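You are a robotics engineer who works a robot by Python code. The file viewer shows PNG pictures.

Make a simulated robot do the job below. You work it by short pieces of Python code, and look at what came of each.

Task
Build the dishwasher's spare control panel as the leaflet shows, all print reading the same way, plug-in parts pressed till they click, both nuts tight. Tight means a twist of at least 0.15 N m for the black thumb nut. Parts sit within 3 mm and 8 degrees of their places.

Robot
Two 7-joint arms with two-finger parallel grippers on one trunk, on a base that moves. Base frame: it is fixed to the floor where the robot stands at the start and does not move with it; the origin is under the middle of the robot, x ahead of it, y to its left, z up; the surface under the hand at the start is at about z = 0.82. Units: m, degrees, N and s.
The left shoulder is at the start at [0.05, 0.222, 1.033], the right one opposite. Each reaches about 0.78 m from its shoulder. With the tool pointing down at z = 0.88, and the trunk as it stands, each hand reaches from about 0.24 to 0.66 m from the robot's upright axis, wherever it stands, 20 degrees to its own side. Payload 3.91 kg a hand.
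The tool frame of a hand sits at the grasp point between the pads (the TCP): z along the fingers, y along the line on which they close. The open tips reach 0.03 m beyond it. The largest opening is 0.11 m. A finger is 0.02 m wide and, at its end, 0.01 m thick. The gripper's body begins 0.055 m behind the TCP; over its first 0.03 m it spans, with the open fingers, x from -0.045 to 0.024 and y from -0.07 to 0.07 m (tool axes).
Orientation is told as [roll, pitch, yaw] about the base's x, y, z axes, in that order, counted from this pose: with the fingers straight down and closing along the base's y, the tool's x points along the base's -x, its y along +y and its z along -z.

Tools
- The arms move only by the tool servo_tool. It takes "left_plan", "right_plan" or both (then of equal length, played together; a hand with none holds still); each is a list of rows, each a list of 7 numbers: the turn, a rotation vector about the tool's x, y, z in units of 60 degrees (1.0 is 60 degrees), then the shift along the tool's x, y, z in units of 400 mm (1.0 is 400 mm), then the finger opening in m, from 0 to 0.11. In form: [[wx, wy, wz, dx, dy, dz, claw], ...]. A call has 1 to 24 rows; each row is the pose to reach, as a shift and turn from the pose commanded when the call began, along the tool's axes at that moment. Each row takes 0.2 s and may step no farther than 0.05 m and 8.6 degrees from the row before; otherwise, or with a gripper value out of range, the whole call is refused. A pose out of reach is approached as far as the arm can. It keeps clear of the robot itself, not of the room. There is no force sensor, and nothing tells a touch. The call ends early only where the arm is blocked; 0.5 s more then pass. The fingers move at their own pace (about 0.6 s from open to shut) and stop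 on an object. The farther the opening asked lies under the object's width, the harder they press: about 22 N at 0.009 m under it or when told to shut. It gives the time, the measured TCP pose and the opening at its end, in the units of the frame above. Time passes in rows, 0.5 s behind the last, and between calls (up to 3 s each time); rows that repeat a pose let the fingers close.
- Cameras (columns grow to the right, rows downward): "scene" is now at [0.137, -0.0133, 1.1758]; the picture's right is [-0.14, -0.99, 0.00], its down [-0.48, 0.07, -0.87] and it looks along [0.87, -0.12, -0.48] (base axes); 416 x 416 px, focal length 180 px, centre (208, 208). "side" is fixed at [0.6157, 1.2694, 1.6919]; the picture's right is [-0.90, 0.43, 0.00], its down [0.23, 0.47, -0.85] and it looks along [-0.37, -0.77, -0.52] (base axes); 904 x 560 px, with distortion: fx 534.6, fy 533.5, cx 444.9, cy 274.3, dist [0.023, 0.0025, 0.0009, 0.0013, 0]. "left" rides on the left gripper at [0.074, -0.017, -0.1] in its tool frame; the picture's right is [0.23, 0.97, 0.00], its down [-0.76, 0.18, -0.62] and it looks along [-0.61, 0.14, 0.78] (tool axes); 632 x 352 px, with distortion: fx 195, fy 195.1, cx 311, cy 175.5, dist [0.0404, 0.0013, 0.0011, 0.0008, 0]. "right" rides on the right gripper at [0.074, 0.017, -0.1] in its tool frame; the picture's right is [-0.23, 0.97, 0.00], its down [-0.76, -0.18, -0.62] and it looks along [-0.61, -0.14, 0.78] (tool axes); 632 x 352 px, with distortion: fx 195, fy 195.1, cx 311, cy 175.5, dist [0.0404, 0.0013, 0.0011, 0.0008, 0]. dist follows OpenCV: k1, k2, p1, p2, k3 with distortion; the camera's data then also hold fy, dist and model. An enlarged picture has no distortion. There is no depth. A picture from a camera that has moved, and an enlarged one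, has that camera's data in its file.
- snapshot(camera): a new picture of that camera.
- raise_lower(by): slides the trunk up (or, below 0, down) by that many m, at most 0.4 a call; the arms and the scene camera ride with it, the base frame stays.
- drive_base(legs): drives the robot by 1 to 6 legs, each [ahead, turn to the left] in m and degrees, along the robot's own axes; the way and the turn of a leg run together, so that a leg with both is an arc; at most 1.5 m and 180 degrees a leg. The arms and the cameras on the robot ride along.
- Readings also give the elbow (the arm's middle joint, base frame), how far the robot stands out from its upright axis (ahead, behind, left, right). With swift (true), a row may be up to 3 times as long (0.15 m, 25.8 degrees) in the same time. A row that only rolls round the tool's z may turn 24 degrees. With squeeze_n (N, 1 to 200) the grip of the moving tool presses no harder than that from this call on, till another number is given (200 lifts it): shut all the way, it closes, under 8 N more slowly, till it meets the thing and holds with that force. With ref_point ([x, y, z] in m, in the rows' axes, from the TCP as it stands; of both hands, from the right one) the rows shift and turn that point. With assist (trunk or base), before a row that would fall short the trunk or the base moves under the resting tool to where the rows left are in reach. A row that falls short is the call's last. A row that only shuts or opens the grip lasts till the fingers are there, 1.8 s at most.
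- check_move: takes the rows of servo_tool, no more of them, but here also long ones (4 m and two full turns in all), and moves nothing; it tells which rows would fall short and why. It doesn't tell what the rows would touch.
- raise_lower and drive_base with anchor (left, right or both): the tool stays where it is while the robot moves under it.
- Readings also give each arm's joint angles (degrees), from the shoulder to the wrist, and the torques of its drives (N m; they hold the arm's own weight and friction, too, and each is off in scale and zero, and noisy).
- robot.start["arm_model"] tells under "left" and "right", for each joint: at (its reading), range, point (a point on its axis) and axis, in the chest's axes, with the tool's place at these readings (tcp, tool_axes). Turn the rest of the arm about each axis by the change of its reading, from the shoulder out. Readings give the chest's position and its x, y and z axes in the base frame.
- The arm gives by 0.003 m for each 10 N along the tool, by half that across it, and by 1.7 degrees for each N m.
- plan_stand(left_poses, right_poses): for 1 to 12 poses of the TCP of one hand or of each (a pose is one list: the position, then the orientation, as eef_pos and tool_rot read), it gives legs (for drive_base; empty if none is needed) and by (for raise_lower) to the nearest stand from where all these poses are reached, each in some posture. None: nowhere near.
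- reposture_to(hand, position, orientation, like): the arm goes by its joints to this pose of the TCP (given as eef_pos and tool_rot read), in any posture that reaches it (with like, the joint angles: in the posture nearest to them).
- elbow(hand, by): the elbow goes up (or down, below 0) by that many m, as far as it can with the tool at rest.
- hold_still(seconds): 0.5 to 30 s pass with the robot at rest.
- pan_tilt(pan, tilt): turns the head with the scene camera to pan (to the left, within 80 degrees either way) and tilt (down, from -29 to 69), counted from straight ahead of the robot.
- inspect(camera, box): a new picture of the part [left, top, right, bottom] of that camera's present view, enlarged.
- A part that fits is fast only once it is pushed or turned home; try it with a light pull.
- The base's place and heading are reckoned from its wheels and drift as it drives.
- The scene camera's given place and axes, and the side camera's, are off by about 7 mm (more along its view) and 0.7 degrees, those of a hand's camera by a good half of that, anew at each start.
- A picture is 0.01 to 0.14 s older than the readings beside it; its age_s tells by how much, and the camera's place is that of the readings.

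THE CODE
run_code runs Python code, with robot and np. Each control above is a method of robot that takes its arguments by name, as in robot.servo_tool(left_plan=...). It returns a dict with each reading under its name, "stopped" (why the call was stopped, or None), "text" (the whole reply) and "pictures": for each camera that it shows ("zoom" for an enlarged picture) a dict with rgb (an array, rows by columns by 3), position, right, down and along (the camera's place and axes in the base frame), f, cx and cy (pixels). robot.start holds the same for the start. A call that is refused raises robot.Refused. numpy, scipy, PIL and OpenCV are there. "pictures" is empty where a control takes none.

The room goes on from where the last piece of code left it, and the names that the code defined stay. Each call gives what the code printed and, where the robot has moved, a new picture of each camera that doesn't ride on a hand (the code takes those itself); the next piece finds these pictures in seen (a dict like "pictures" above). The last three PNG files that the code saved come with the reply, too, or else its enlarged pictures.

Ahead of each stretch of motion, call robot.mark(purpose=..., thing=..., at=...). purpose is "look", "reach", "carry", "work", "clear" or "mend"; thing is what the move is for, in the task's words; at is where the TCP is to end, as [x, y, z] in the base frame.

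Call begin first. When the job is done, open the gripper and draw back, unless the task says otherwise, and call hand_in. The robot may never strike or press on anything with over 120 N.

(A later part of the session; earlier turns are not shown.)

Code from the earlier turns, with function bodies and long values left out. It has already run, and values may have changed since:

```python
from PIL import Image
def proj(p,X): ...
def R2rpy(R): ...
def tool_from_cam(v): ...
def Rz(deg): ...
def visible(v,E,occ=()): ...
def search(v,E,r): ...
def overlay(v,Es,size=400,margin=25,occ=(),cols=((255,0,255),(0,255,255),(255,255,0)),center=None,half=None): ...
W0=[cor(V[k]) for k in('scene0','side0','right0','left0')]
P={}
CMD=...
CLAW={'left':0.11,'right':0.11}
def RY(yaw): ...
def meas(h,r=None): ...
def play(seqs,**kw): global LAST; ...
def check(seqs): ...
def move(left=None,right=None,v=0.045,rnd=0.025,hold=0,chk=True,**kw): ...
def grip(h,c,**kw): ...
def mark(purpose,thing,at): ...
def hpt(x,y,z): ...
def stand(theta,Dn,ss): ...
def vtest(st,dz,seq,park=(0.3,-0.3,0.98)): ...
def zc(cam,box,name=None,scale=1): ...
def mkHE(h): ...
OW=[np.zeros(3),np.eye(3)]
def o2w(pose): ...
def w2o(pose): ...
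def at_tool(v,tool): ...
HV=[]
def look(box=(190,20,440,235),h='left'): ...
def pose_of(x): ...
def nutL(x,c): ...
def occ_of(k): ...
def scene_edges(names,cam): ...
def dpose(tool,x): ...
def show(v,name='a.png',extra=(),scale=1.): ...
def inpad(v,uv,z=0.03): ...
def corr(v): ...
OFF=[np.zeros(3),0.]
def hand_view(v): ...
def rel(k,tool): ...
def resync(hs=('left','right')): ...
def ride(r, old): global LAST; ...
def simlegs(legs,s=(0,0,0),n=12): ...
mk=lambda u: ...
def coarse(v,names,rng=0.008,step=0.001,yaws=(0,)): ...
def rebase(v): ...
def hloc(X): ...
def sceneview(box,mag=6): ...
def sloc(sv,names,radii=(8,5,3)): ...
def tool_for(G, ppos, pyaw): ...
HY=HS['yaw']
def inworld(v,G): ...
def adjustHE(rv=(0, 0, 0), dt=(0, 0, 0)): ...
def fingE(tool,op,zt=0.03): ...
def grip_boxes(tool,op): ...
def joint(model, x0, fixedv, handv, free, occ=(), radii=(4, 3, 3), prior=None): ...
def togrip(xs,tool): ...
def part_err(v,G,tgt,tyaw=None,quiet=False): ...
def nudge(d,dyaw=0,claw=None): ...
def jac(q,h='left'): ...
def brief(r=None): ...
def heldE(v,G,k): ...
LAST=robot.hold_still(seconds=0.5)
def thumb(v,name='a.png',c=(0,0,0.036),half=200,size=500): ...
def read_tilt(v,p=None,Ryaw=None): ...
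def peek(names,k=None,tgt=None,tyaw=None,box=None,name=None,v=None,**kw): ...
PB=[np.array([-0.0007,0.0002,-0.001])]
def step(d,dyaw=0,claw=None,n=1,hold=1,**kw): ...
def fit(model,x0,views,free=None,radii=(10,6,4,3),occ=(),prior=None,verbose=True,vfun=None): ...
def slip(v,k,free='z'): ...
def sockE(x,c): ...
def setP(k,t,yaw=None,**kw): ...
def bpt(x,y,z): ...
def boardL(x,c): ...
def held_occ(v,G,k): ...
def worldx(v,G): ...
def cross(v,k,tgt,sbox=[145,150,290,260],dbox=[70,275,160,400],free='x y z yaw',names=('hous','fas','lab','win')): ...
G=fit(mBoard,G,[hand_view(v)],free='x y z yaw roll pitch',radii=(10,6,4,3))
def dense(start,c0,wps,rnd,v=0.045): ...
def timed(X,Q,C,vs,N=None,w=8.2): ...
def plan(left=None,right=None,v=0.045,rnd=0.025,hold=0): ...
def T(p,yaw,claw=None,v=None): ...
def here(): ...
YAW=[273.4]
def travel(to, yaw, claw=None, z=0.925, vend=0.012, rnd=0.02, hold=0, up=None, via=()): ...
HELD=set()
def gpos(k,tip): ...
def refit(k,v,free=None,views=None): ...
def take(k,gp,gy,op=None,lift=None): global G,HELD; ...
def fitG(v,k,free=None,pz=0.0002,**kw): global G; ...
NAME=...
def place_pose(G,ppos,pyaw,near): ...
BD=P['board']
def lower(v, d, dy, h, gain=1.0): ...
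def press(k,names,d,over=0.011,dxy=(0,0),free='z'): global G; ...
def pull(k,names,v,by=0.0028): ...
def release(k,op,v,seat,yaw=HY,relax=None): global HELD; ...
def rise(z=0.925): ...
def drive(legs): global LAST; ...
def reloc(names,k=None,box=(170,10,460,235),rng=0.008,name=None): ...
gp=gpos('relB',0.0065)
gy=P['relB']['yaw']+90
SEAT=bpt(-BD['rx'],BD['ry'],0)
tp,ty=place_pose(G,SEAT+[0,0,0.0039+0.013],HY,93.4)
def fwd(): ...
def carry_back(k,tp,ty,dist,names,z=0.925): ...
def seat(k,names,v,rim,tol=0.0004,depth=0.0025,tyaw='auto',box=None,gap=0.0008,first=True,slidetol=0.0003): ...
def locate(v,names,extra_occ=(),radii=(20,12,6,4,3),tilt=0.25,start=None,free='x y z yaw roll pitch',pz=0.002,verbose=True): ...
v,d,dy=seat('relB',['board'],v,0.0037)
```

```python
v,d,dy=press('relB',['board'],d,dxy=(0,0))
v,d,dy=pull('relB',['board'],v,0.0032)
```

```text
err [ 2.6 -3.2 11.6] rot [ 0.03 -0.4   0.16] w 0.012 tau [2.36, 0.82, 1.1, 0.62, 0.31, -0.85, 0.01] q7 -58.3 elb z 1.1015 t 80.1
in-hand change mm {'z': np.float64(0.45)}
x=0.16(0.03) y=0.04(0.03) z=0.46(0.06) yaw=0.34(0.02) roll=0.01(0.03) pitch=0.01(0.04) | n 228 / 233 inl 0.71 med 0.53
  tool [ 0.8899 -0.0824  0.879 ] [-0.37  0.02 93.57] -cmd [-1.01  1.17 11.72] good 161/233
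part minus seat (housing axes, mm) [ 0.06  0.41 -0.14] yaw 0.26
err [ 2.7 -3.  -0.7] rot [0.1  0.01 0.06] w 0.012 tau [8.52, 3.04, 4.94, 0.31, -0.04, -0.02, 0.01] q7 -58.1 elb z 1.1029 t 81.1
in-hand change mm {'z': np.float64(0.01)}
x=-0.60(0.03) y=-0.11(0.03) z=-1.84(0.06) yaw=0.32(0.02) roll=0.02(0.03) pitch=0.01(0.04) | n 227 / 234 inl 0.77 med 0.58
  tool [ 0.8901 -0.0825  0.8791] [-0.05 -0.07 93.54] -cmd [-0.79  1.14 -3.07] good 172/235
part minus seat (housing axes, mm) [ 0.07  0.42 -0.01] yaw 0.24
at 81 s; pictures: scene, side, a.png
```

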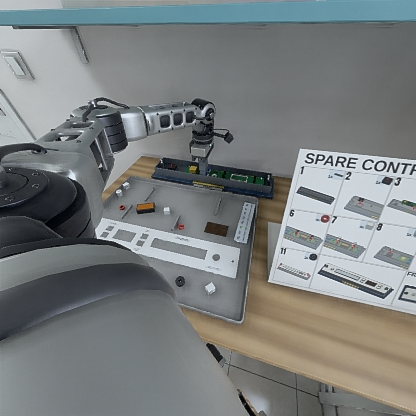

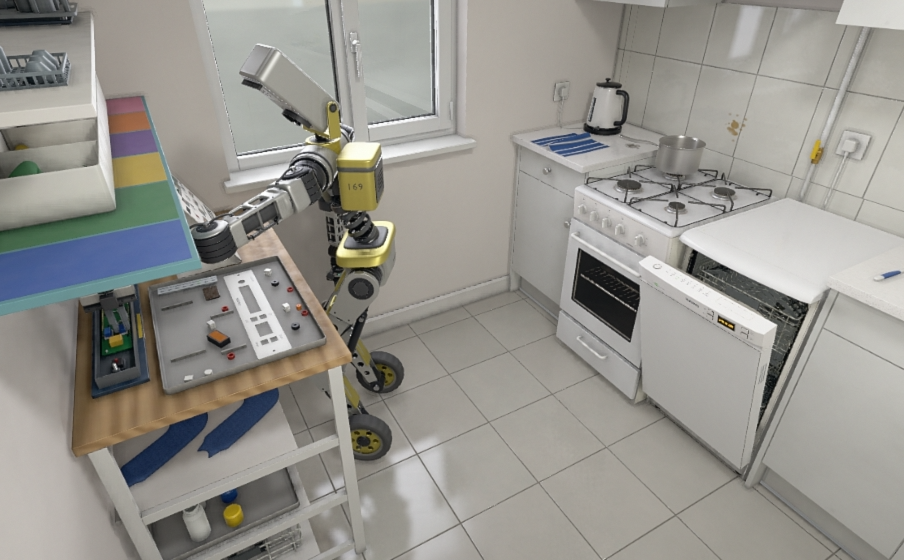

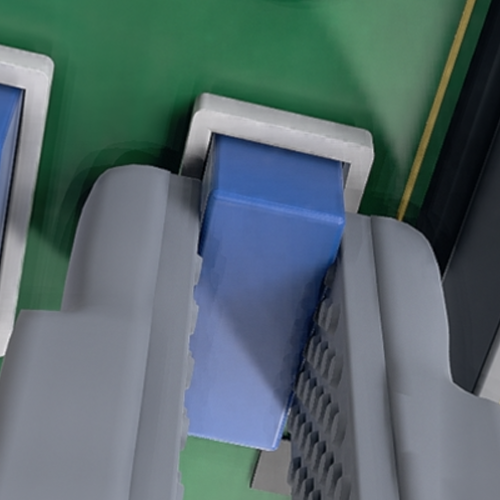

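```python
_drive=drive
def drive(legs):
    r=_drive(legs); p,R=meas('left'); old=o2w(CMD['left']); CMD['left']=(p-[0,0,0.0005],CMD['left'][1]); CMD['right']=(meas('right')[0],CMD['right'][1]); return r
def go_front(k,tip,gy,op,dist,names1,names2,box=(190,20,440,215)):
    gp=gpos(k,tip); mark('reach',NAME[k],gp+[0,0,0.022])
    drive([[-dist,0]]); v=reloc(names1,rng=0.009,name='b.png')
    travel(gp+[0,0,0.022],gy,op); brief()
    v=look(box); v.update(at_tool(v,read_tilt(v,(v['meas'][0]+v['camtool'][0])/2+PB[0])))
    return peek(names2,v=v,start=coarse(v,names2,0.004,0.001),radii=(10,6,4,3),name='a.png')
OFF[:]=[np.zeros(3),0.]
release('relB',0.018,v,SEAT,relax=-0.003); rise()
v=go_front('buz',0.006,3.4,0.020,0.20,['disp','key2','rg1','rg2','fas','win','hous'],['buz','rg4','key3','fas','nut1'])
```

```text
base [0.0556, -0.1949, -28.5] chest [0.057, -0.196, 1.1349]
coarse 120.5357395704024 (np.float64(-0.005000000000000003), np.float64(0.00399999999999999), 0)
x=0.13(0.05) y=0.24(0.05) z=-0.55(0.13) yaw=0.40(0.01) roll=0.04(0.03) pitch=0.03(0.03) | n 342 / 355 inl 0.88 med 0.27
  tool [0.7137 0.0177 0.9244] [-0.08  0.05 93.72] -cmd [-4.87  4.24 -0.55] good 300/355
base in world [ 0.0554 -0.2018] dz -0.0012 dyaw -0.12
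err [ 0.7 -1.7  0.4] rot [0.   0.   0.28] w 0.0202 tau [2.78, 4.05, 3.82, 0.72, 0.02, 0.11, -0.01] q7 -108.2 elb z 1.144 t 89.6
coarse 112.98331923660758 (np.float64(0.001), np.float64(0.001), 0)
x=0.01(0.05) y=-0.10(0.03) z=0.53(0.08) yaw=0.11(0.02) roll=-0.02(0.03) pitch=-0.00(0.03) | n 323 / 340 inl 0.80 med 0.39
  tool [ 0.4605 -0.015   0.8812] [-0.03 -0.07  3.51] -cmd [ 0.8  -0.49  0.54] good 257/339
at 90 s; pictures: scene, side, b.png, a.png
```

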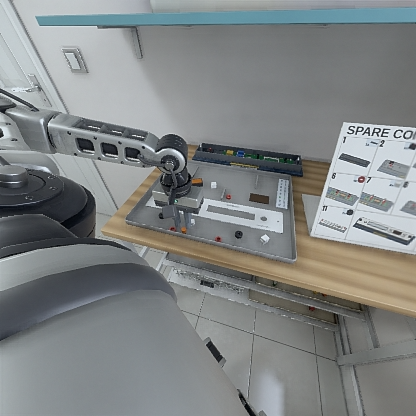

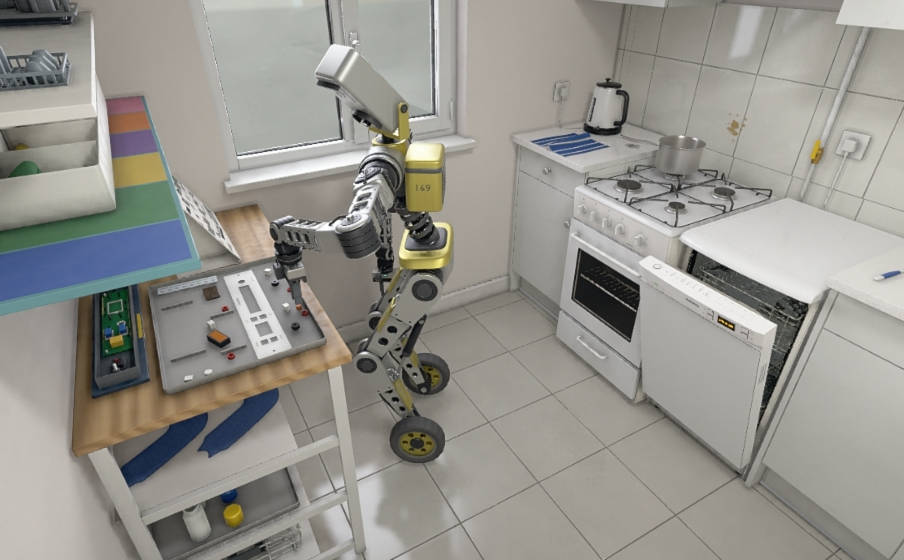

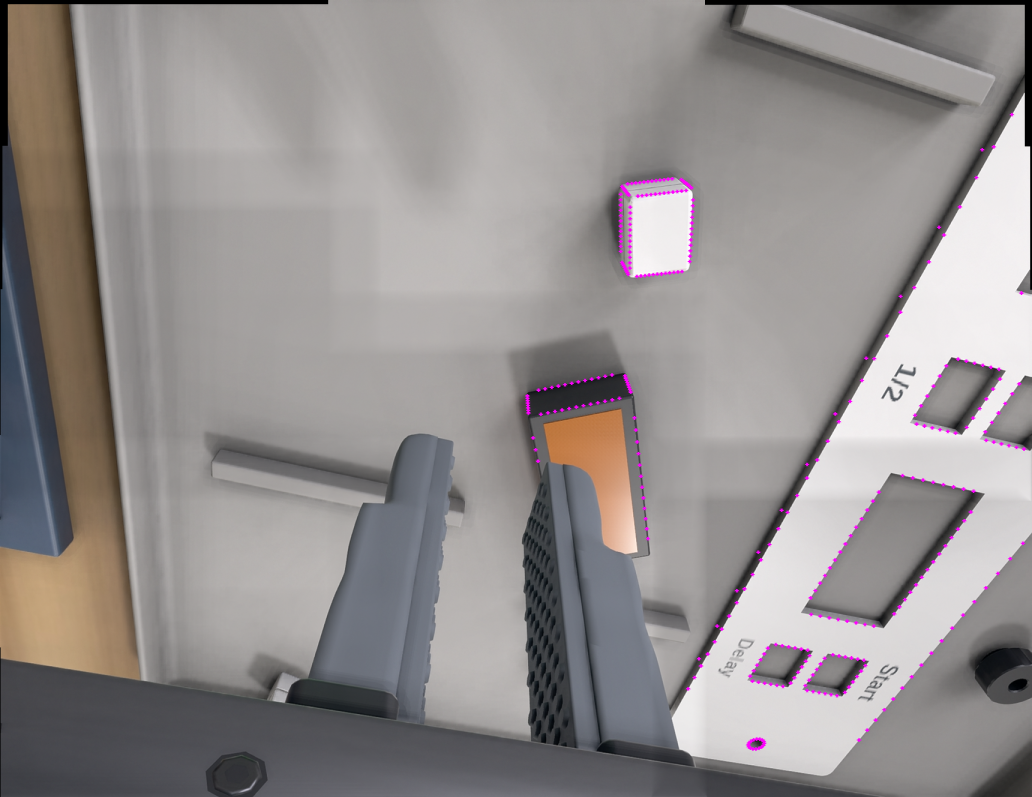

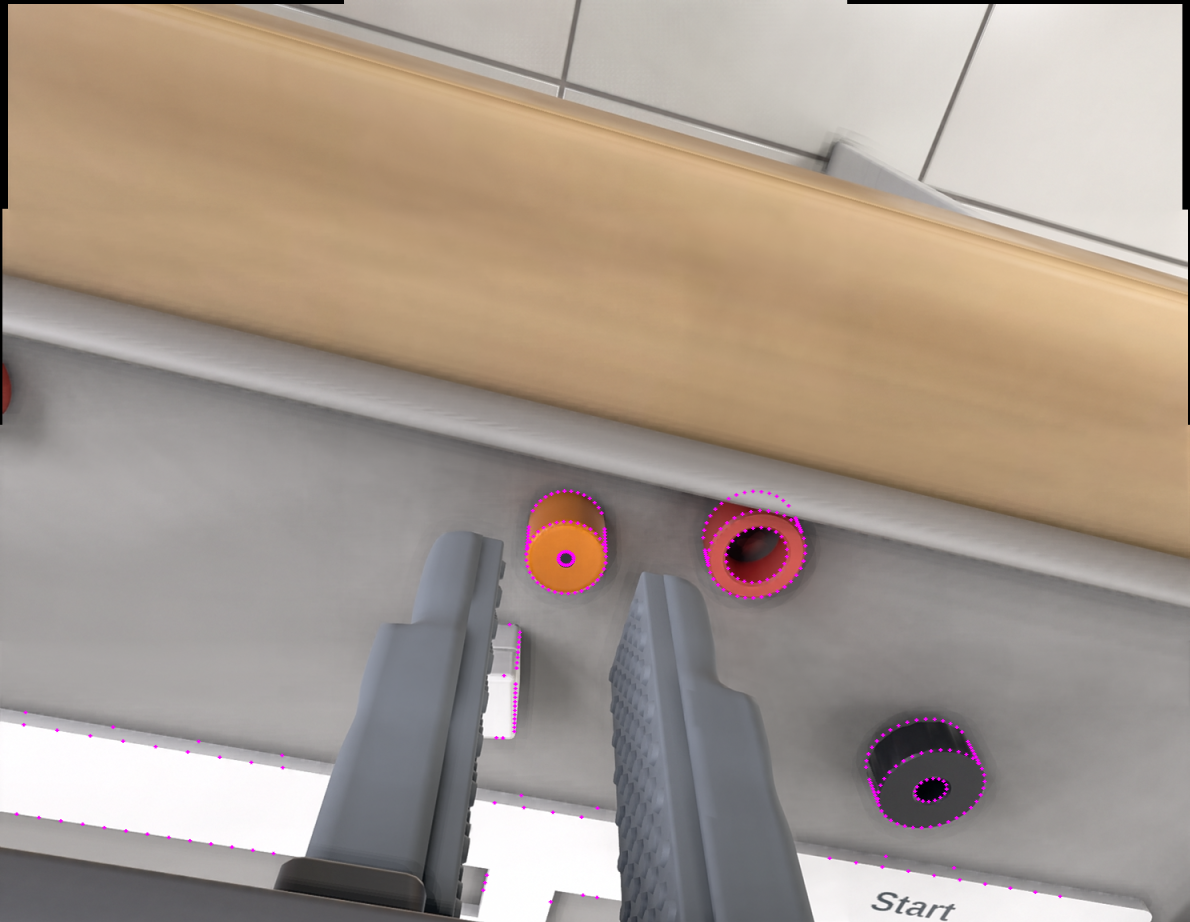

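```python
def take(k,gp,gy,names=None,op=None,box=(190,20,440,215)):
    global G,HELD
    OFF[:]=corr(HV[-1]); mark('reach',NAME[k],gp)
    move(left=[T(gp,gy,op)],v=0.014); YAW[0]=gy; grip('left',0.0); brief()
    HELD={k}; G=rel(k,(gp,RY(gy)))
    if names:
        v=peek(names,k,box=box,verbose=False); G=rel(k,v['tool']); print('G from the floor',{a:round(G[a]*1000,2) for a in 'xyz'})
    G['y']=0.
    if 'yaw' in P[k]: G['yaw']=round(G['yaw']/90)*90+0.1
    if names: fitG(v,k,'x',radii=(8,5,3)); Image.fromarray(overlay(v,heldE(v,G,k),500,60)).save('c.png')
refit('buz',v,'x y r H',[W0[1],W0[2]])
take('buz',gpos('buz',0.006),3.4,['rg4','key3','fas','nut1'])
SEAT=bpt(BD['bx'],BD['by'],0)
tp,ty=place_pose(G,SEAT+[0,0,0.0047],None,3.4)
v=carry_back('buz',tp,ty,0.20,['hous','board','relA','relB'])
fitG(v,'buz','x y',radii=(8,5,3)); show(v,'b.png',[heldE(v,G,'buz')],0.6)
```

```text
x=459.76(0.03) y=-14.45(0.02) r=6.92(0.02) H=12.44(0.07) | n 275 / 275 inl 0.84 med 0.45
err [ 0.5 -0.3 -0.6] rot [ 0.01 -0.1   0.49] w 0.0124 tau [2.5, 5.22, 3.84, 1.17, -0.03, 0.02, 0.02] q7 -107.2 elb z 1.141 t 91.2
  tool [ 0.4596 -0.0141  0.8581] [ 0.01 -0.11  3.6 ] -cmd [ 0.67 -0.14 -0.08] good 132/186
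G from the floor {'x': np.float64(0.05), 'y': np.float64(-0.36), 'z': np.float64(-35.33)}
x=0.26(0.03) | n 50 / 53 inl 0.72 med 0.75
base [0.2281, -0.2904, -28.7] chest [0.2313, -0.2906, 1.1344]
err [0.  0.  0.5] rot [ 0.01 -0.1   0.68] w 0.0124 tau [8.38, 1.77, 4.37, 0.56, -0.07, 0.1, 0.0] q7 -143.8 elb z 1.1114 t 95.1
coarse 106.50556538199832 (np.float64(0.002), np.float64(-0.002), 0.7)
x=-0.00(0.05) y=-0.21(0.04) z=-0.08(0.03) yaw=-0.32(0.01) roll=-0.06(0.02) pitch=-0.11(0.03) | n 861 / 949 inl 0.72 med 0.50
  tool [ 0.8969 -0.1245  0.9251] [-0.08 -0.19  3.38] -cmd [ 2.   -2.21 -0.08] good 622/948
base in world [ 0.2309 -0.3043] dz -0.0012 dyaw 0.27
x=0.10(0.03) y=-0.09(0.04) | n 53 / 53 inl 0.77 med 0.76
at 95 s; pictures: scene, side, a.png, c.png, b.png
```

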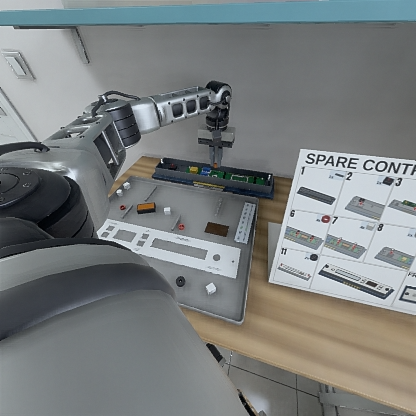

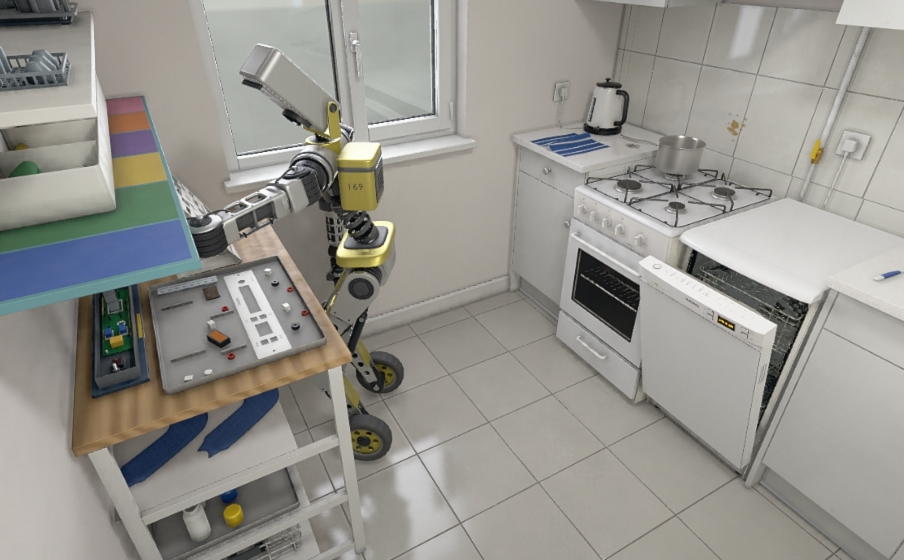

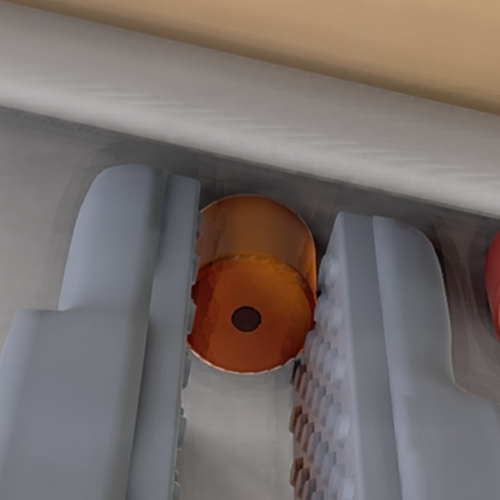

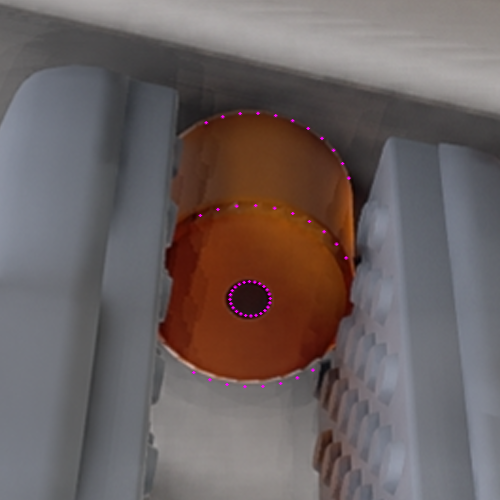

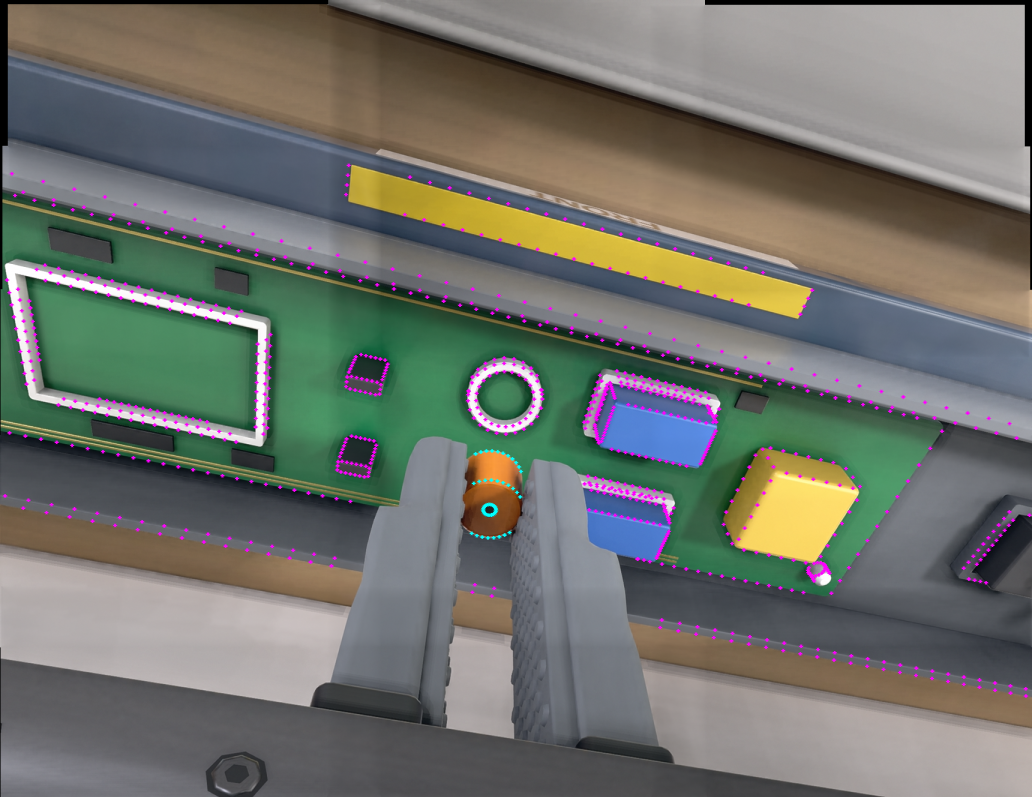

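```python
def seat(k,names,v,rim,tol=0.00045,depth=0.0025,tyaw='auto',box=None,gap=0.0007,first=True,slidetol=0.0003,ff=(0,0,0),ntry=3):
    ty=(HY if 'yaw' in P[k] else None) if tyaw=='auto' else tyaw
    pk=lambda:peek(names,k,SEAT,ty,box=box,verbose=False)
    d,dy=part_err(v,G,SEAT,ty)
    if first: lower(v,d+np.array(ff),dy,rim+gap); brief(); v,d,dy=pk()
    for i in range(ntry):
        e=Rz(-HY)@d; t=np.array(tol)*np.ones(2)
        if (abs(e[:2])<t).all() and abs(dy)<0.7: break
        dz=min(0,rim+gap-d[2]) if d[2]>rim+gap+0.0006 else 0
        dy=dy if abs(dy)>0.4 else 0
        step([-d[0],-d[1],dz],-dy,hold=2); YAW[0]-=dy; brief(); v,d,dy=pk()
    mark('work',NAME[k],v['tool'][0]-[0,0,d[2]])
    step([0,0,-(d[2]-rim)-depth],n=2); brief(); v,d,dy=pk()
    for i in range(3):
        if d[2]<rim-0.0011: print('IN'); return v,d,dy
        e=d[:2]; n=np.linalg.norm(e); print('on the rim')
        if n<0.0002: break
        s=-e*(1+slidetol/n); step([s[0],s[1],0],n=2); brief(); v,d,dy=pk()
    print('IN' if d[2]<rim-0.0011 else 'NOT IN'); return v,d,dy
def lower(v,d,dy,h,gain=1.0):
    D=np.array([-d[0]*gain,-d[1]*gain,0]); dz=h-d[2]
    t,R=inworld(v,G); arm=t-v['tool'][0]; D[:2]-=(Rz(-dy)@arm-arm)[:2]
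    p,Rc=CMD['left']; n=int(np.ceil(np.sqrt(abs(dz)/0.001)))+1; seq=[]
    for i in range(n):
        u=(i+1)/n; a=min(1,(i+1)/2) if n>4 else 1; b=u*u*(3-2*u)
        seq.append((p+OW[1].T@(D*a+[0,0,dz*b]),Rz(-dy*a)@Rc,CLAW['left']))
    YAW[0]-=dy
    return play({'left':seq+[seq[-1]]})
v,d,dy=peek(['board','relA','relB'],'buz',SEAT,None,v=v)
v,d,dy=seat('buz',['board','relA','relB'],v,0.0037,tol=0.00035,ff=(-0.0006,0.0005,0.0006),box=(190,20,440,215))
```

```text
x=0.10(0.05) y=-0.03(0.04) z=0.05(0.03) yaw=-0.02(0.01) roll=-0.04(0.02) pitch=-0.06(0.03) | n 669 / 701 inl 0.79 med 0.38
  tool [ 0.897  -0.1245  0.9251] [-0.06 -0.14  3.37] -cmd [ 0.1  -0.03  0.05] good 524/701
part minus seat (housing axes, mm) [ 0.5  -3.23 46.7 ] yaw 0
part minus seat (housing axes, mm) [ 0.5  -3.23 46.7 ] yaw 0
err [-0.9  0.   1.4] rot [ 0.01 -0.2   0.68] w 0.0124 tau [8.15, 3.73, 4.45, 0.79, 0.03, 0.04, 0.0] q7 -144.4 elb z 1.0965 t 97.7
  tool [ 0.8962 -0.1216  0.883 ] [-0.03 -0.23  3.37] -cmd [-0.56  0.26  0.86] good 306/465
part minus seat (housing axes, mm) [-0.02 -0.19  4.61] yaw 0
err [-0.1  0.1  0.6] rot [ 0.01 -0.1   0.68] w 0.0124 tau [7.71, 2.99, 3.93, 0.82, -0.05, -0.11, 0.03] q7 -144.4 elb z 1.0953 t 98.4
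  tool [ 0.8962 -0.1214  0.8799] [-0.03 -0.15  3.4 ] -cmd [-0.61  0.38  1.13] good 295/451
part minus seat (housing axes, mm) [-0.1  -0.06  1.47] yaw 0
IN
at 98 s; pictures: scene, side, a.png
```

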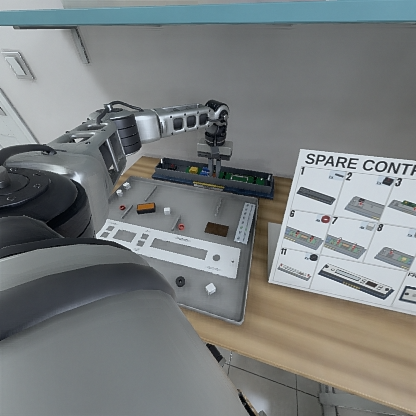

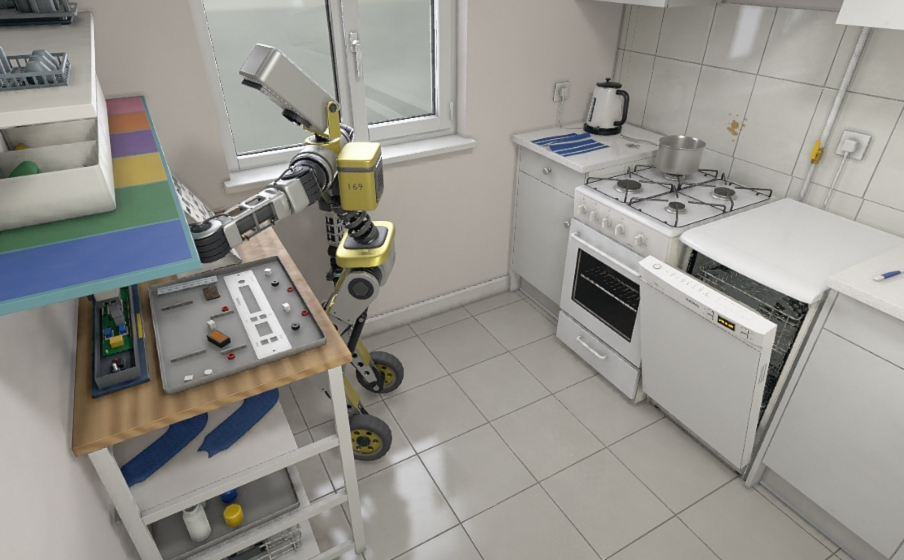

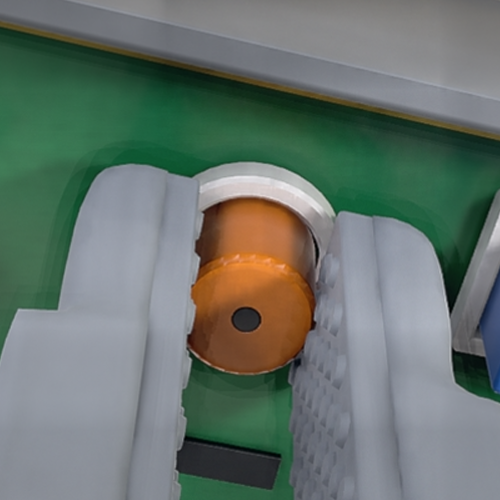

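```python
BOXH=(200,20,430,215)
v,d,dy=press('buz',['board','relA','relB'],d,over=0.010)
v,d,dy=pull('buz',['board','relA','relB'],v,0.0032)
```

```text
err [-0.7  0.1  9.4] rot [-0.07 -0.51  0.78] w 0.0128 tau [2.9, 0.05, 0.99, 0.18, 0.13, -0.73, -0.01] q7 -144.6 elb z 1.0922 t 99.3
in-hand change mm {'z': np.float64(1.46)}
x=-0.19(0.03) y=-0.31(0.03) z=0.94(0.03) yaw=0.07(0.02) roll=-0.01(0.02) pitch=-0.05(0.03) | n 405 / 441 inl 0.71 med 0.59
  tool [ 0.8959 -0.1215  0.8775] [-0.15 -0.54  3.45] -cmd [-0.92  0.34 10.19] good 291/442
part minus seat (housing axes, mm) [-0.19 -0.15  0.51] yaw 0
err [-1.2  1.2 -0.6] rot [ 0.01 -0.1   0.78] w 0.0128 tau [8.84, 2.84, 4.28, 0.78, -0.13, 0.05, 0.06] q7 -144.4 elb z 1.0955 t 100.4
in-hand change mm {'z': np.float64(-0.12)}
x=-0.07(0.03) y=-1.28(0.03) z=0.42(0.04) yaw=0.01(0.02) roll=-0.02(0.02) pitch=-0.07(0.03) | n 423 / 451 inl 0.69 med 0.60
  tool [ 0.8958 -0.1217  0.8806] [-0.   -0.16  3.39] -cmd [-1.    0.08 -0.06] good 295/451
part minus seat (housing axes, mm) [-0.52 -0.32  3.66] yaw 0
at 100 s; pictures: scene, side, a.png
```

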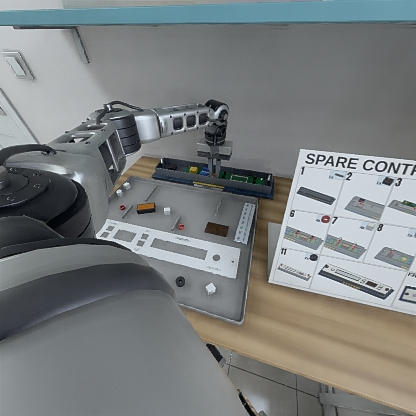

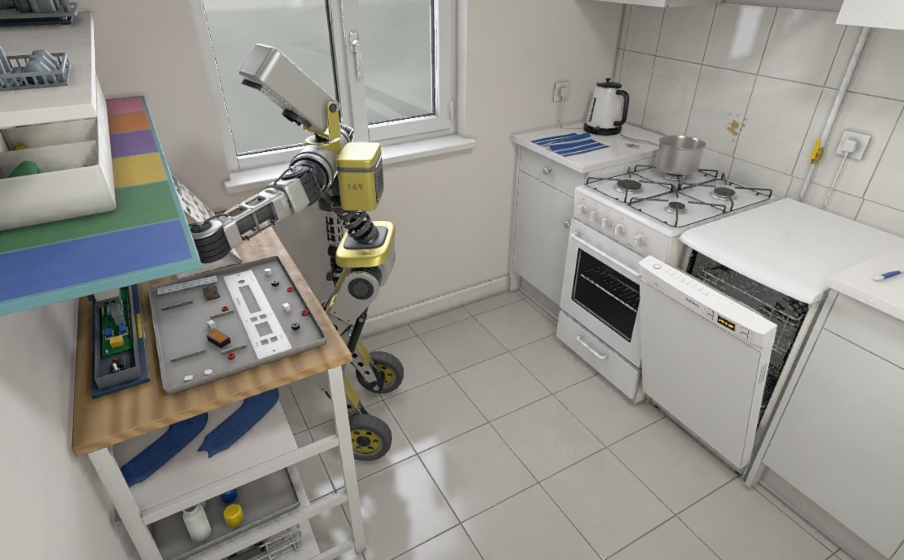

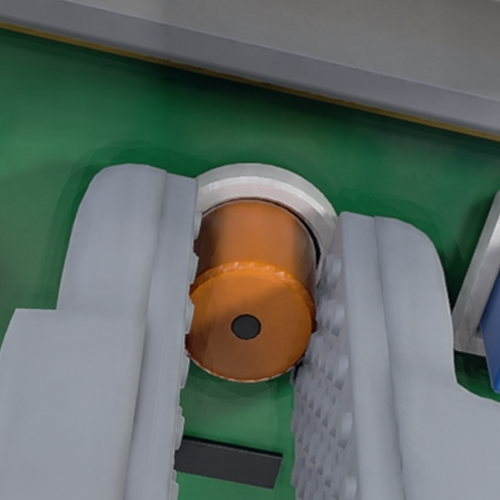

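```python
NB=['board','relA','relB']
mark('mend','buzzer',v['tool'][0]+[0,0,0.008])
step([0.0004,0.0001,0.008],n=2); brief()
v=look(); fitG(v,'buz','x y',radii=(8,5,3)); v,d,dy=peek(NB,'buz',SEAT,None,v=v)
v,d,dy=seat('buz',NB,v,0.0037,tol=0.00035,ff=(0,0.0002,0.0006))
```

```text
err [-1.1  1.  -0.6] rot [ 0.01 -0.1   0.78] w 0.0128 tau [8.8, 3.75, 4.49, 0.84, -0.05, 0.1, 0.01] q7 -144.3 elb z 1.0992 t 101.1
x=0.03(0.03) y=-0.14(0.04) | n 55 / 55 inl 0.71 med 0.99
x=-0.11(0.03) y=-0.58(0.03) z=0.48(0.04) yaw=-0.01(0.02) roll=-0.00(0.02) pitch=-0.07(0.03) | n 462 / 489 inl 0.72 med 0.56
  tool [ 0.8958 -0.1216  0.8887] [-0.03 -0.17  3.38] -cmd [-1.36  0.09  0.  ] good 327/488
part minus seat (housing axes, mm) [-0.54 -0.27 11.71] yaw 0
part minus seat (housing axes, mm) [-0.54 -0.27 11.71] yaw 0
err [-1.3  1.5 -0.7] rot [ 0.01 -0.2   0.68] w 0.0128 tau [7.81, 4.3, 4.05, 0.75, -0.15, 0.07, 0.02] q7 -144.5 elb z 1.0959 t 102.6
  tool [ 0.8966 -0.1226  0.8814] [-0.07 -0.25  3.36] -cmd [-1.17 -0.99  0.61] good 293/450
part minus seat (housing axes, mm) [ 0.16 -1.32  4.4 ] yaw 0
err [-0.4  0.7  0.3] rot [-0.09 -0.11  0.78] w 0.0128 tau [8.35, 3.57, 4.32, 0.35, -0.46, 0.08, 0.04] q7 -144.8 elb z 1.0959 t 103.3
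  tool [ 0.8964 -0.1208  0.8803] [-0.08 -0.11  3.52] -cmd [-1.12 -0.49 -0.49] good 277/434
part minus seat (housing axes, mm) [0.   0.49 3.31] yaw 0
err [-0.3  1.2  0.4] rot [ 0.01 -0.1   0.78] w 0.0128 tau [8.54, 3.98, 4.33, 0.43, -0.37, 0.05, 0.01] q7 -144.8 elb z 1.0959 t 104.0
  tool [ 0.8964 -0.1209  0.8803] [-0.03 -0.12  3.58] -cmd [-1.17 -0.05 -0.44] good 275/434
part minus seat (housing axes, mm) [-0.02  0.47  3.35] yaw 0
err [0.7 0.6 0.3] rot [ 0.01 -0.1   0.78] w 0.0128 tau [8.6, 3.2, 4.5, 0.83, -0.05, -0.07, 0.04] q7 -144.7 elb z 1.0931 t 105.1
  tool [ 0.8966 -0.1218  0.8804] [ 0.   -0.16  3.57] -cmd [-0.94 -0.49 -0.38] good 285/440
part minus seat (housing axes, mm) [ 0.22 -0.43  3.41] yaw 0
err [-0.7  1.2 -1.4] rot [ 0.01 -0.1   0.78] w 0.0128 tau [8.47, 3.01, 4.26, 0.67, -0.07, -0.03, 0.0] q7 -144.7 elb z 1.0946 t 105.8
  tool [ 0.8966 -0.1218  0.8786] [-0.02 -0.14  3.58] -cmd [-0.99 -0.49  0.01] good 275/431
part minus seat (housing axes, mm) [ 0.17 -0.44  1.59] yaw 0
IN
at 106 s; pictures: scene, side, a.png
```

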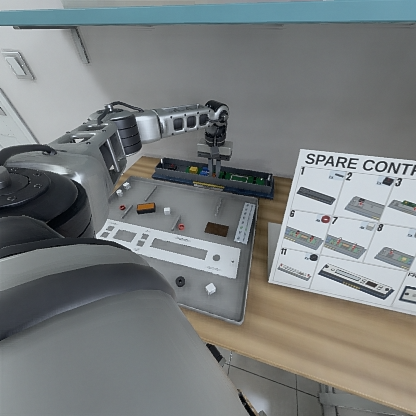

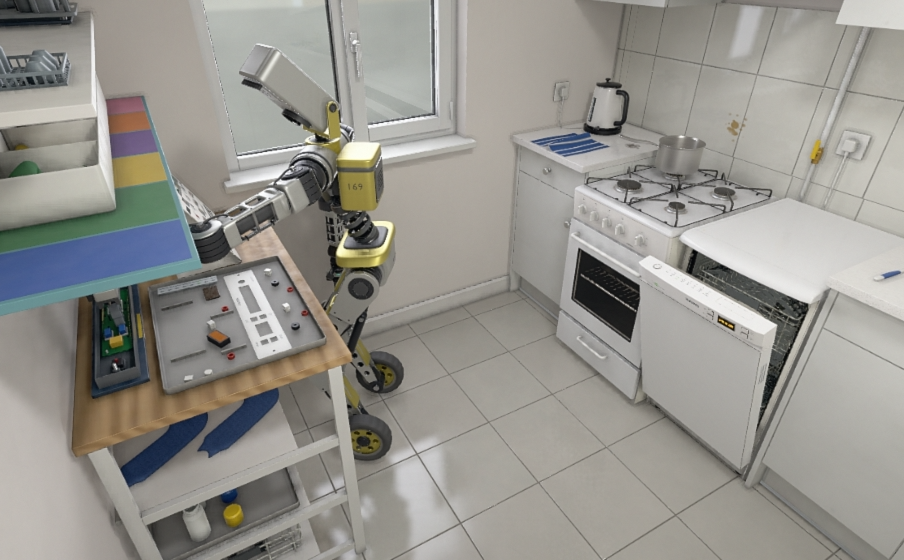

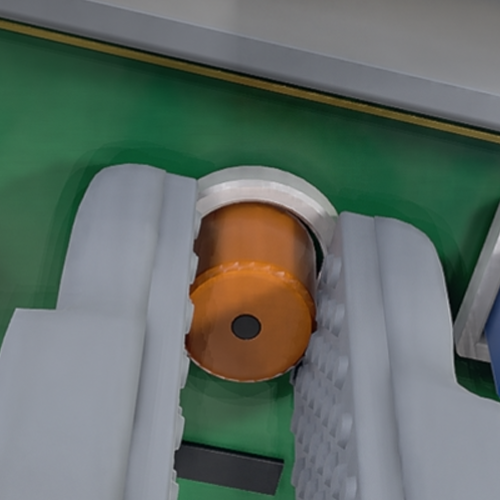

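```python
def tip_press(k,v,top,op,over,closed=0.0,names=None,clear=0.003):
    # let go, shut the fingers above the part, press its top
    global HELD
    step([0,0,-0.0008],claw=op,hold=1); setP(k,SEAT,HY if 'yaw' in P[k] else None); HELD=set()
    up=top+0.0305+clear-(v['tool'][0][2]-0.0008)
    mark('work',NAME[k],[v['tool'][0][0],v['tool'][0][1],top+0.03])
    step([0,0,up],n=2,hold=0); grip('left',closed)
    step([0,0,-clear-over],n=4); brief()
    return peek(names,verbose=False)
v=tip_press('buz',v,SEAT[2]+0.0124,0.019,0.012,names=NB)
print('tip above board',v['tool'][0][2]-0.03-SEAT[2])
```

```text
err [ 0.   1.7 12.9] rot [-0.08 -0.41  0.78] w 0.0003 tau [1.0, -1.08, 0.13, 0.27, 0.15, -1.32, 0.0] q7 -144.7 elb z 1.0949 t 109.1
  tool [ 0.8962 -0.1217  0.8864] [-0.18 -0.5   3.69] -cmd [-1.42 -0.46 12.42] good 343/494
tip above board 0.013311955443477519
at 109 s; pictures: scene, side, a.png
```

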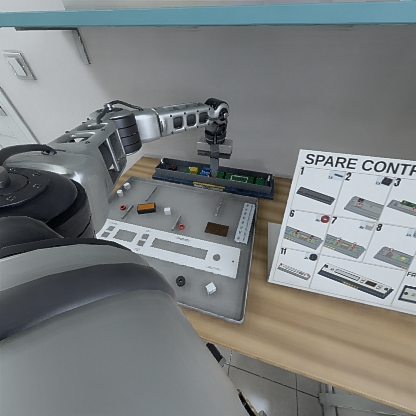

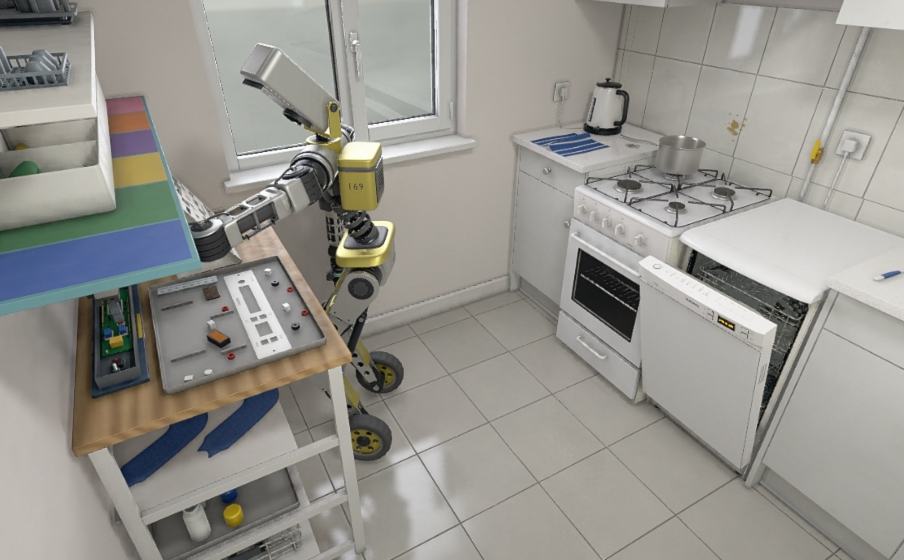

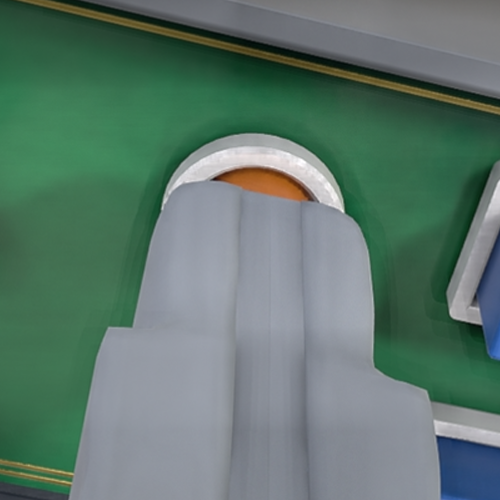

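```python
step([0,0,-0.004],n=2); brief()
v=peek(NB,verbose=False); print('tip above board',v['tool'][0][2]-0.03-SEAT[2])
def regrip_pull(k,v,op,down,names,by=0.0032,**kw):
    global G,HELD
    over=v['tool'][0][2]-v['cmd'][0][2]
    step([0,0,over+0.0015],n=3,hold=0); grip('left',op); step([0,0,-0.0015-down],n=2,hold=0); grip('left',0.0,**kw); brief()
    HELD={k}; G=rel(k,(v['tool'][0]-[0,0,down],v['tool'][1]))
    w=peek(names,k,verbose=False); G=rel(k,w['tool']); fitG(w,k,'x y',radii=(8,5,3)); part_err(w,G,SEAT)
    step([0,0,by],n=2); brief()
    w=look(); slip(w,k); return peek(names,k,SEAT,None,v=w,verbose=False)
v,d,dy=regrip_pull('buz',v,0.020,0.0062,NB)
```

```text
err [ 0.   1.7 16.8] rot [-0.17 -0.51  0.78] w 0.0003 tau [-1.24, -2.22, -1.25, 0.08, 0.2, -1.7, 0.02] q7 -144.7 elb z 1.0959 t 109.8
  tool [ 0.8961 -0.1217  0.8863] [-0.23 -0.59  3.72] -cmd [-1.46 -0.44 16.36] good 342/493
tip above board 0.013251664142042152
err [ 0.1  1.4 -0.4] rot [ 0.11 -0.09  0.68] w 0.0129 tau [8.58, 3.29, 4.34, 0.79, -0.1, 0.0, 0.02] q7 -144.6 elb z 1.0963 t 112.7
  tool [ 0.8962 -0.1216  0.8802] [ 0.07 -0.11  3.53] -cmd [-1.37 -0.33  0.04] good 273/435
x=0.32(0.04) y=-0.06(0.04) | n 49 / 56 inl 0.61 med 0.74
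part minus seat (housing axes, mm) [ 0.08 -0.13 -0.  ] yaw 0
err [ 0.1  0.4 -1.1] rot [0.1  0.01 0.68] w 0.0129 tau [9.36, 3.98, 4.86, 0.88, -0.07, 0.09, 0.0] q7 -144.6 elb z 1.0947 t 113.4
in-hand change mm {'z': np.float64(-0.02)}
  tool [ 0.8962 -0.1216  0.8803] [ 0.05 -0.06  3.58] -cmd [-1.38 -0.32 -3.08] good 298/454
part minus seat (housing axes, mm) [ 0.04 -0.12  0.07] yaw 0
at 113 s; pictures: scene, side, a.png
```

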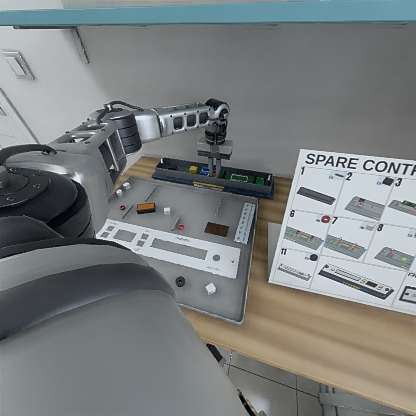

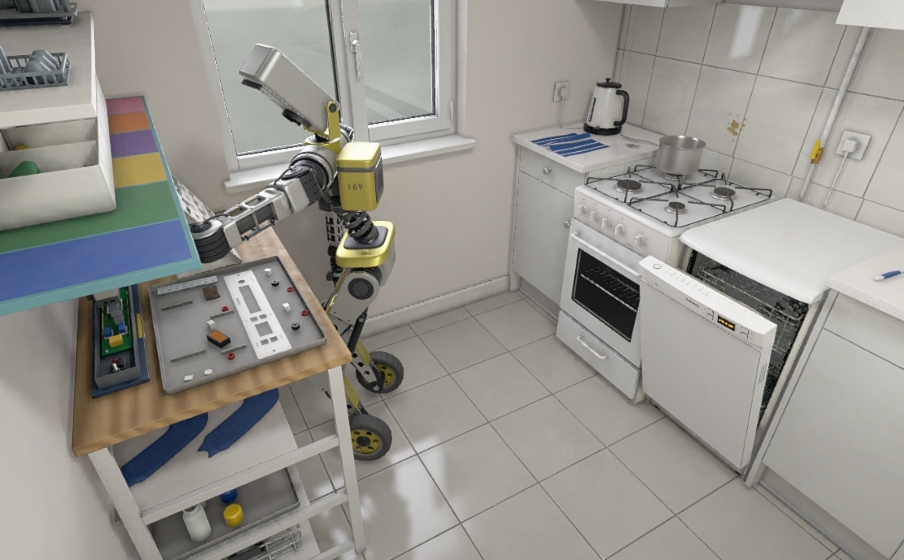

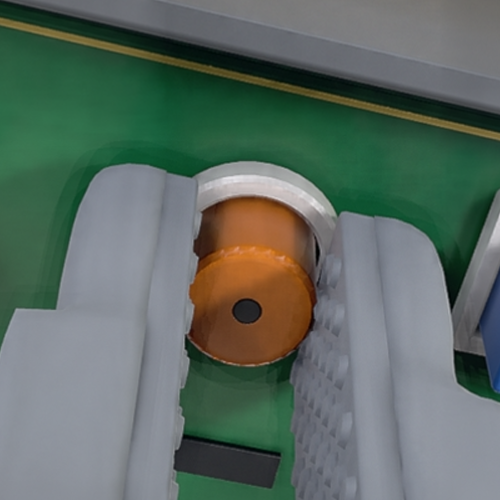

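```python
def go_near(k,tip,gy,op,names,box=None,hov=0.022,z=0.925):
    gp=gpos(k,tip); mark('reach',NAME[k],gp+[0,0,hov])
    travel(gp+[0,0,hov],gy,op,z=z); brief()
    v=look(box or BOXH); v.update(at_tool(v,read_tilt(v,(v['meas'][0]+v['camtool'][0])/2+PB[0])))
    return peek(names,v=v,start=coarse(v,names,0.004,0.001),radii=(10,6,4,3),name='a.png')
OFF[:]=[np.array([0.001,0,0]),0.]
release('buz',0.020,v,SEAT,relax=-0.003)
v=go_near('disp',0.008,119.6,0.037,['disp','key2','rg1','fas'])
```

```text
err [-4.3 -1.4  0.1] rot [-0.04 -0.14  0.67] w 0.0371 tau [0.02, 4.54, 4.18, 0.2, -0.17, -0.13, 0.09] q7 -28.7 elb z 1.1723 t 118.9
coarse 105.21137444412284 (np.float64(0.002), np.float64(0.001), 0)
x=-0.35(0.03) y=0.49(0.03) z=-0.22(0.05) yaw=0.03(0.02) roll=0.00(0.03) pitch=0.01(0.02) | n 249 / 264 inl 0.81 med 0.55
  tool [0.6745 0.0387 0.8825] [ -0.11   0.12 119.63] -cmd [-2.2  -0.55 -0.17] good 200/264
at 119 s; pictures: scene, side, a.png
```

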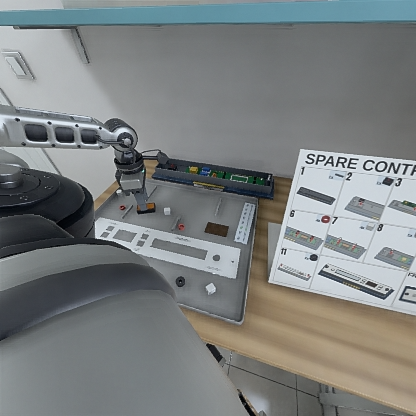

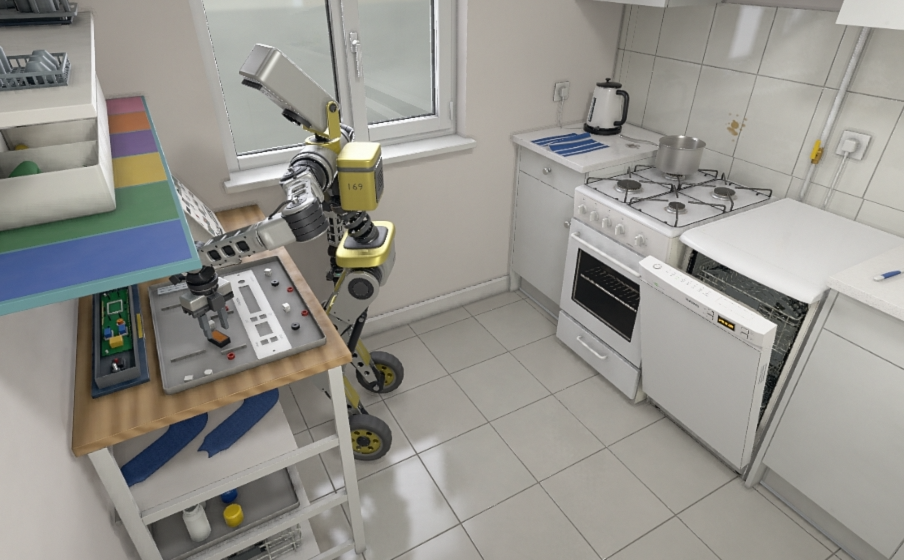

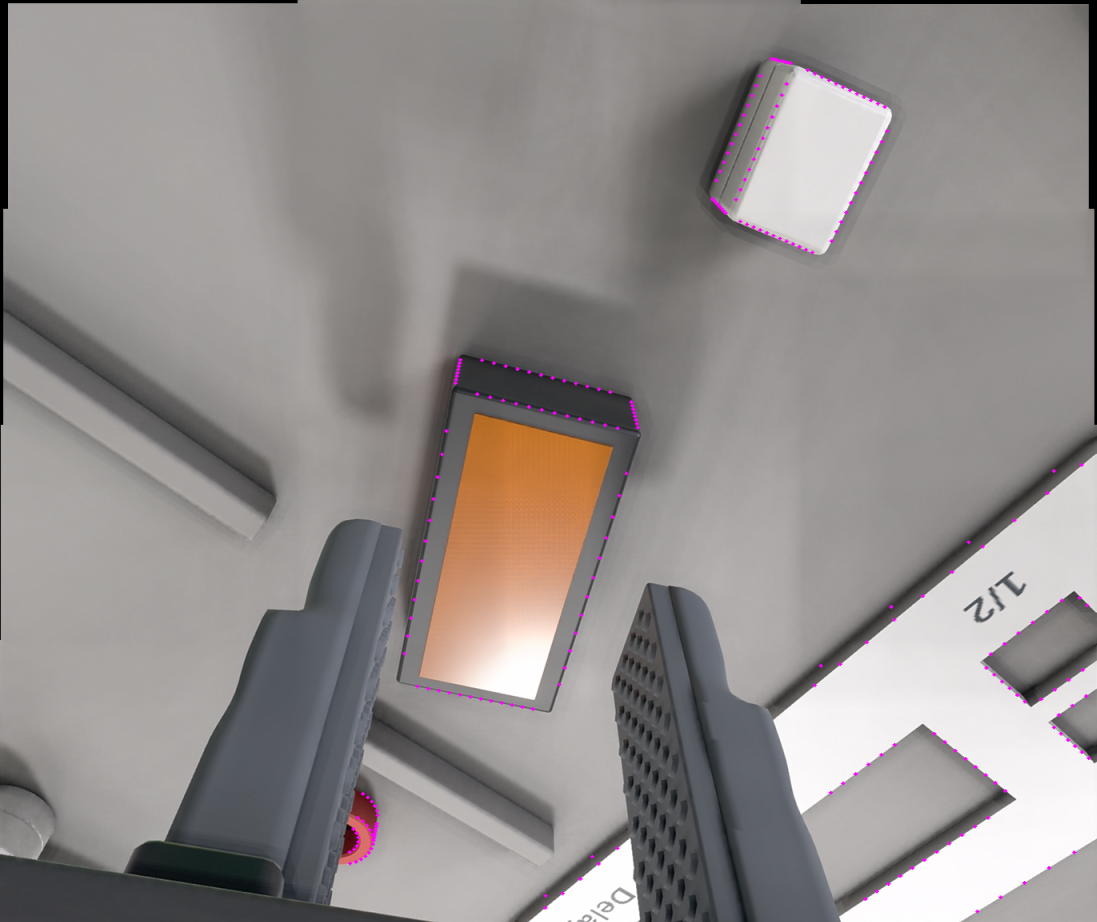

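```python
refit('disp',v,'x y yaw L W H',[W0[0],W0[1],HV[2]])
take('disp',gpos('disp',0.008),P['disp']['yaw']+90,['key2','rg1','fas'],box=BOXH)
SEAT=bpt(0,BD['dy'],0)
def carry(k,h,near,pyaw='auto',names=None,off=(0.0008,0,-0.0003),z=0.925,box=None,free='x'):
    py=(HY if 'yaw' in P[k] else None) if pyaw=='auto' else pyaw
    tp,ty=place_pose(G,SEAT+[0,0,h],py,near); OFF[:]=[np.array(off,float),0.]
    mark('carry',NAME[k],tp); travel(tp,ty,vend=0.010,hold=1,z=z); brief()
    v=look(box or BOXH); fitG(v,k,free,radii=(8,5,3)); v.update(at_tool(v,read_tilt(v,(v['meas'][0]+v['camtool'][0])/2+PB[0])))
    v,d,dy=peek(names,k,SEAT,py,v=v,start=coarse(v,names,0.003,0.001),radii=(10,6,4,3),name='b.png'); return v,d,dy
NB=['board','relA','relB','buz']
v,d,dy=carry('disp',0.017,93.4,names=NB)
```

```text
x=675.62(0.03) y=39.27(0.03) yaw=29.68(0.07) L=55.31(0.06) W=29.13(0.05) H=16.87(0.06) | n 334 / 335 inl 0.82 med 0.45
err [-2.7 -1.6 -1.6] rot [-0.04 -0.14  0.62] w 0.0292 tau [0.3, 4.47, 4.32, 0.26, -0.14, 0.01, 0.04] q7 -28.1 elb z 1.1677 t 120.4
  tool [0.6762 0.0382 0.8595] [ -0.04   0.09 119.57] -cmd [-1.59 -1.64 -1.33] good 80/117
G from the floor {'x': np.float64(1.31), 'y': np.float64(0.03), 'z': np.float64(-36.83)}
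x=1.25(0.02) | n 61 / 61 inl 0.93 med 0.48
err [1.8 0.6 0.3] rot [ 0.12 -0.29  0.66] w 0.0292 tau [10.2, 1.64, 4.05, 0.88, -0.03, -0.09, -0.01] q7 -49.9 elb z 1.0925 t 123.6
x=1.27(0.03) | n 61 / 61 inl 0.62 med 1.02
coarse 82.38288145872804 (np.float64(-0.002), np.float64(0.0), 0)
x=-0.09(0.04) y=-0.55(0.03) z=0.63(0.06) yaw=0.12(0.02) roll=0.02(0.03) pitch=0.00(0.04) | n 256 / 264 inl 0.71 med 0.53
  tool [ 0.9133 -0.215   0.8972] [-0.3  -0.15 93.42] -cmd [-1.46 -0.27  0.61] good 180/263
part minus seat (housing axes, mm) [-0.49 -0.12 17.31] yaw 0.12
at 124 s; pictures: scene, side, a.png, c.png, b.png
```

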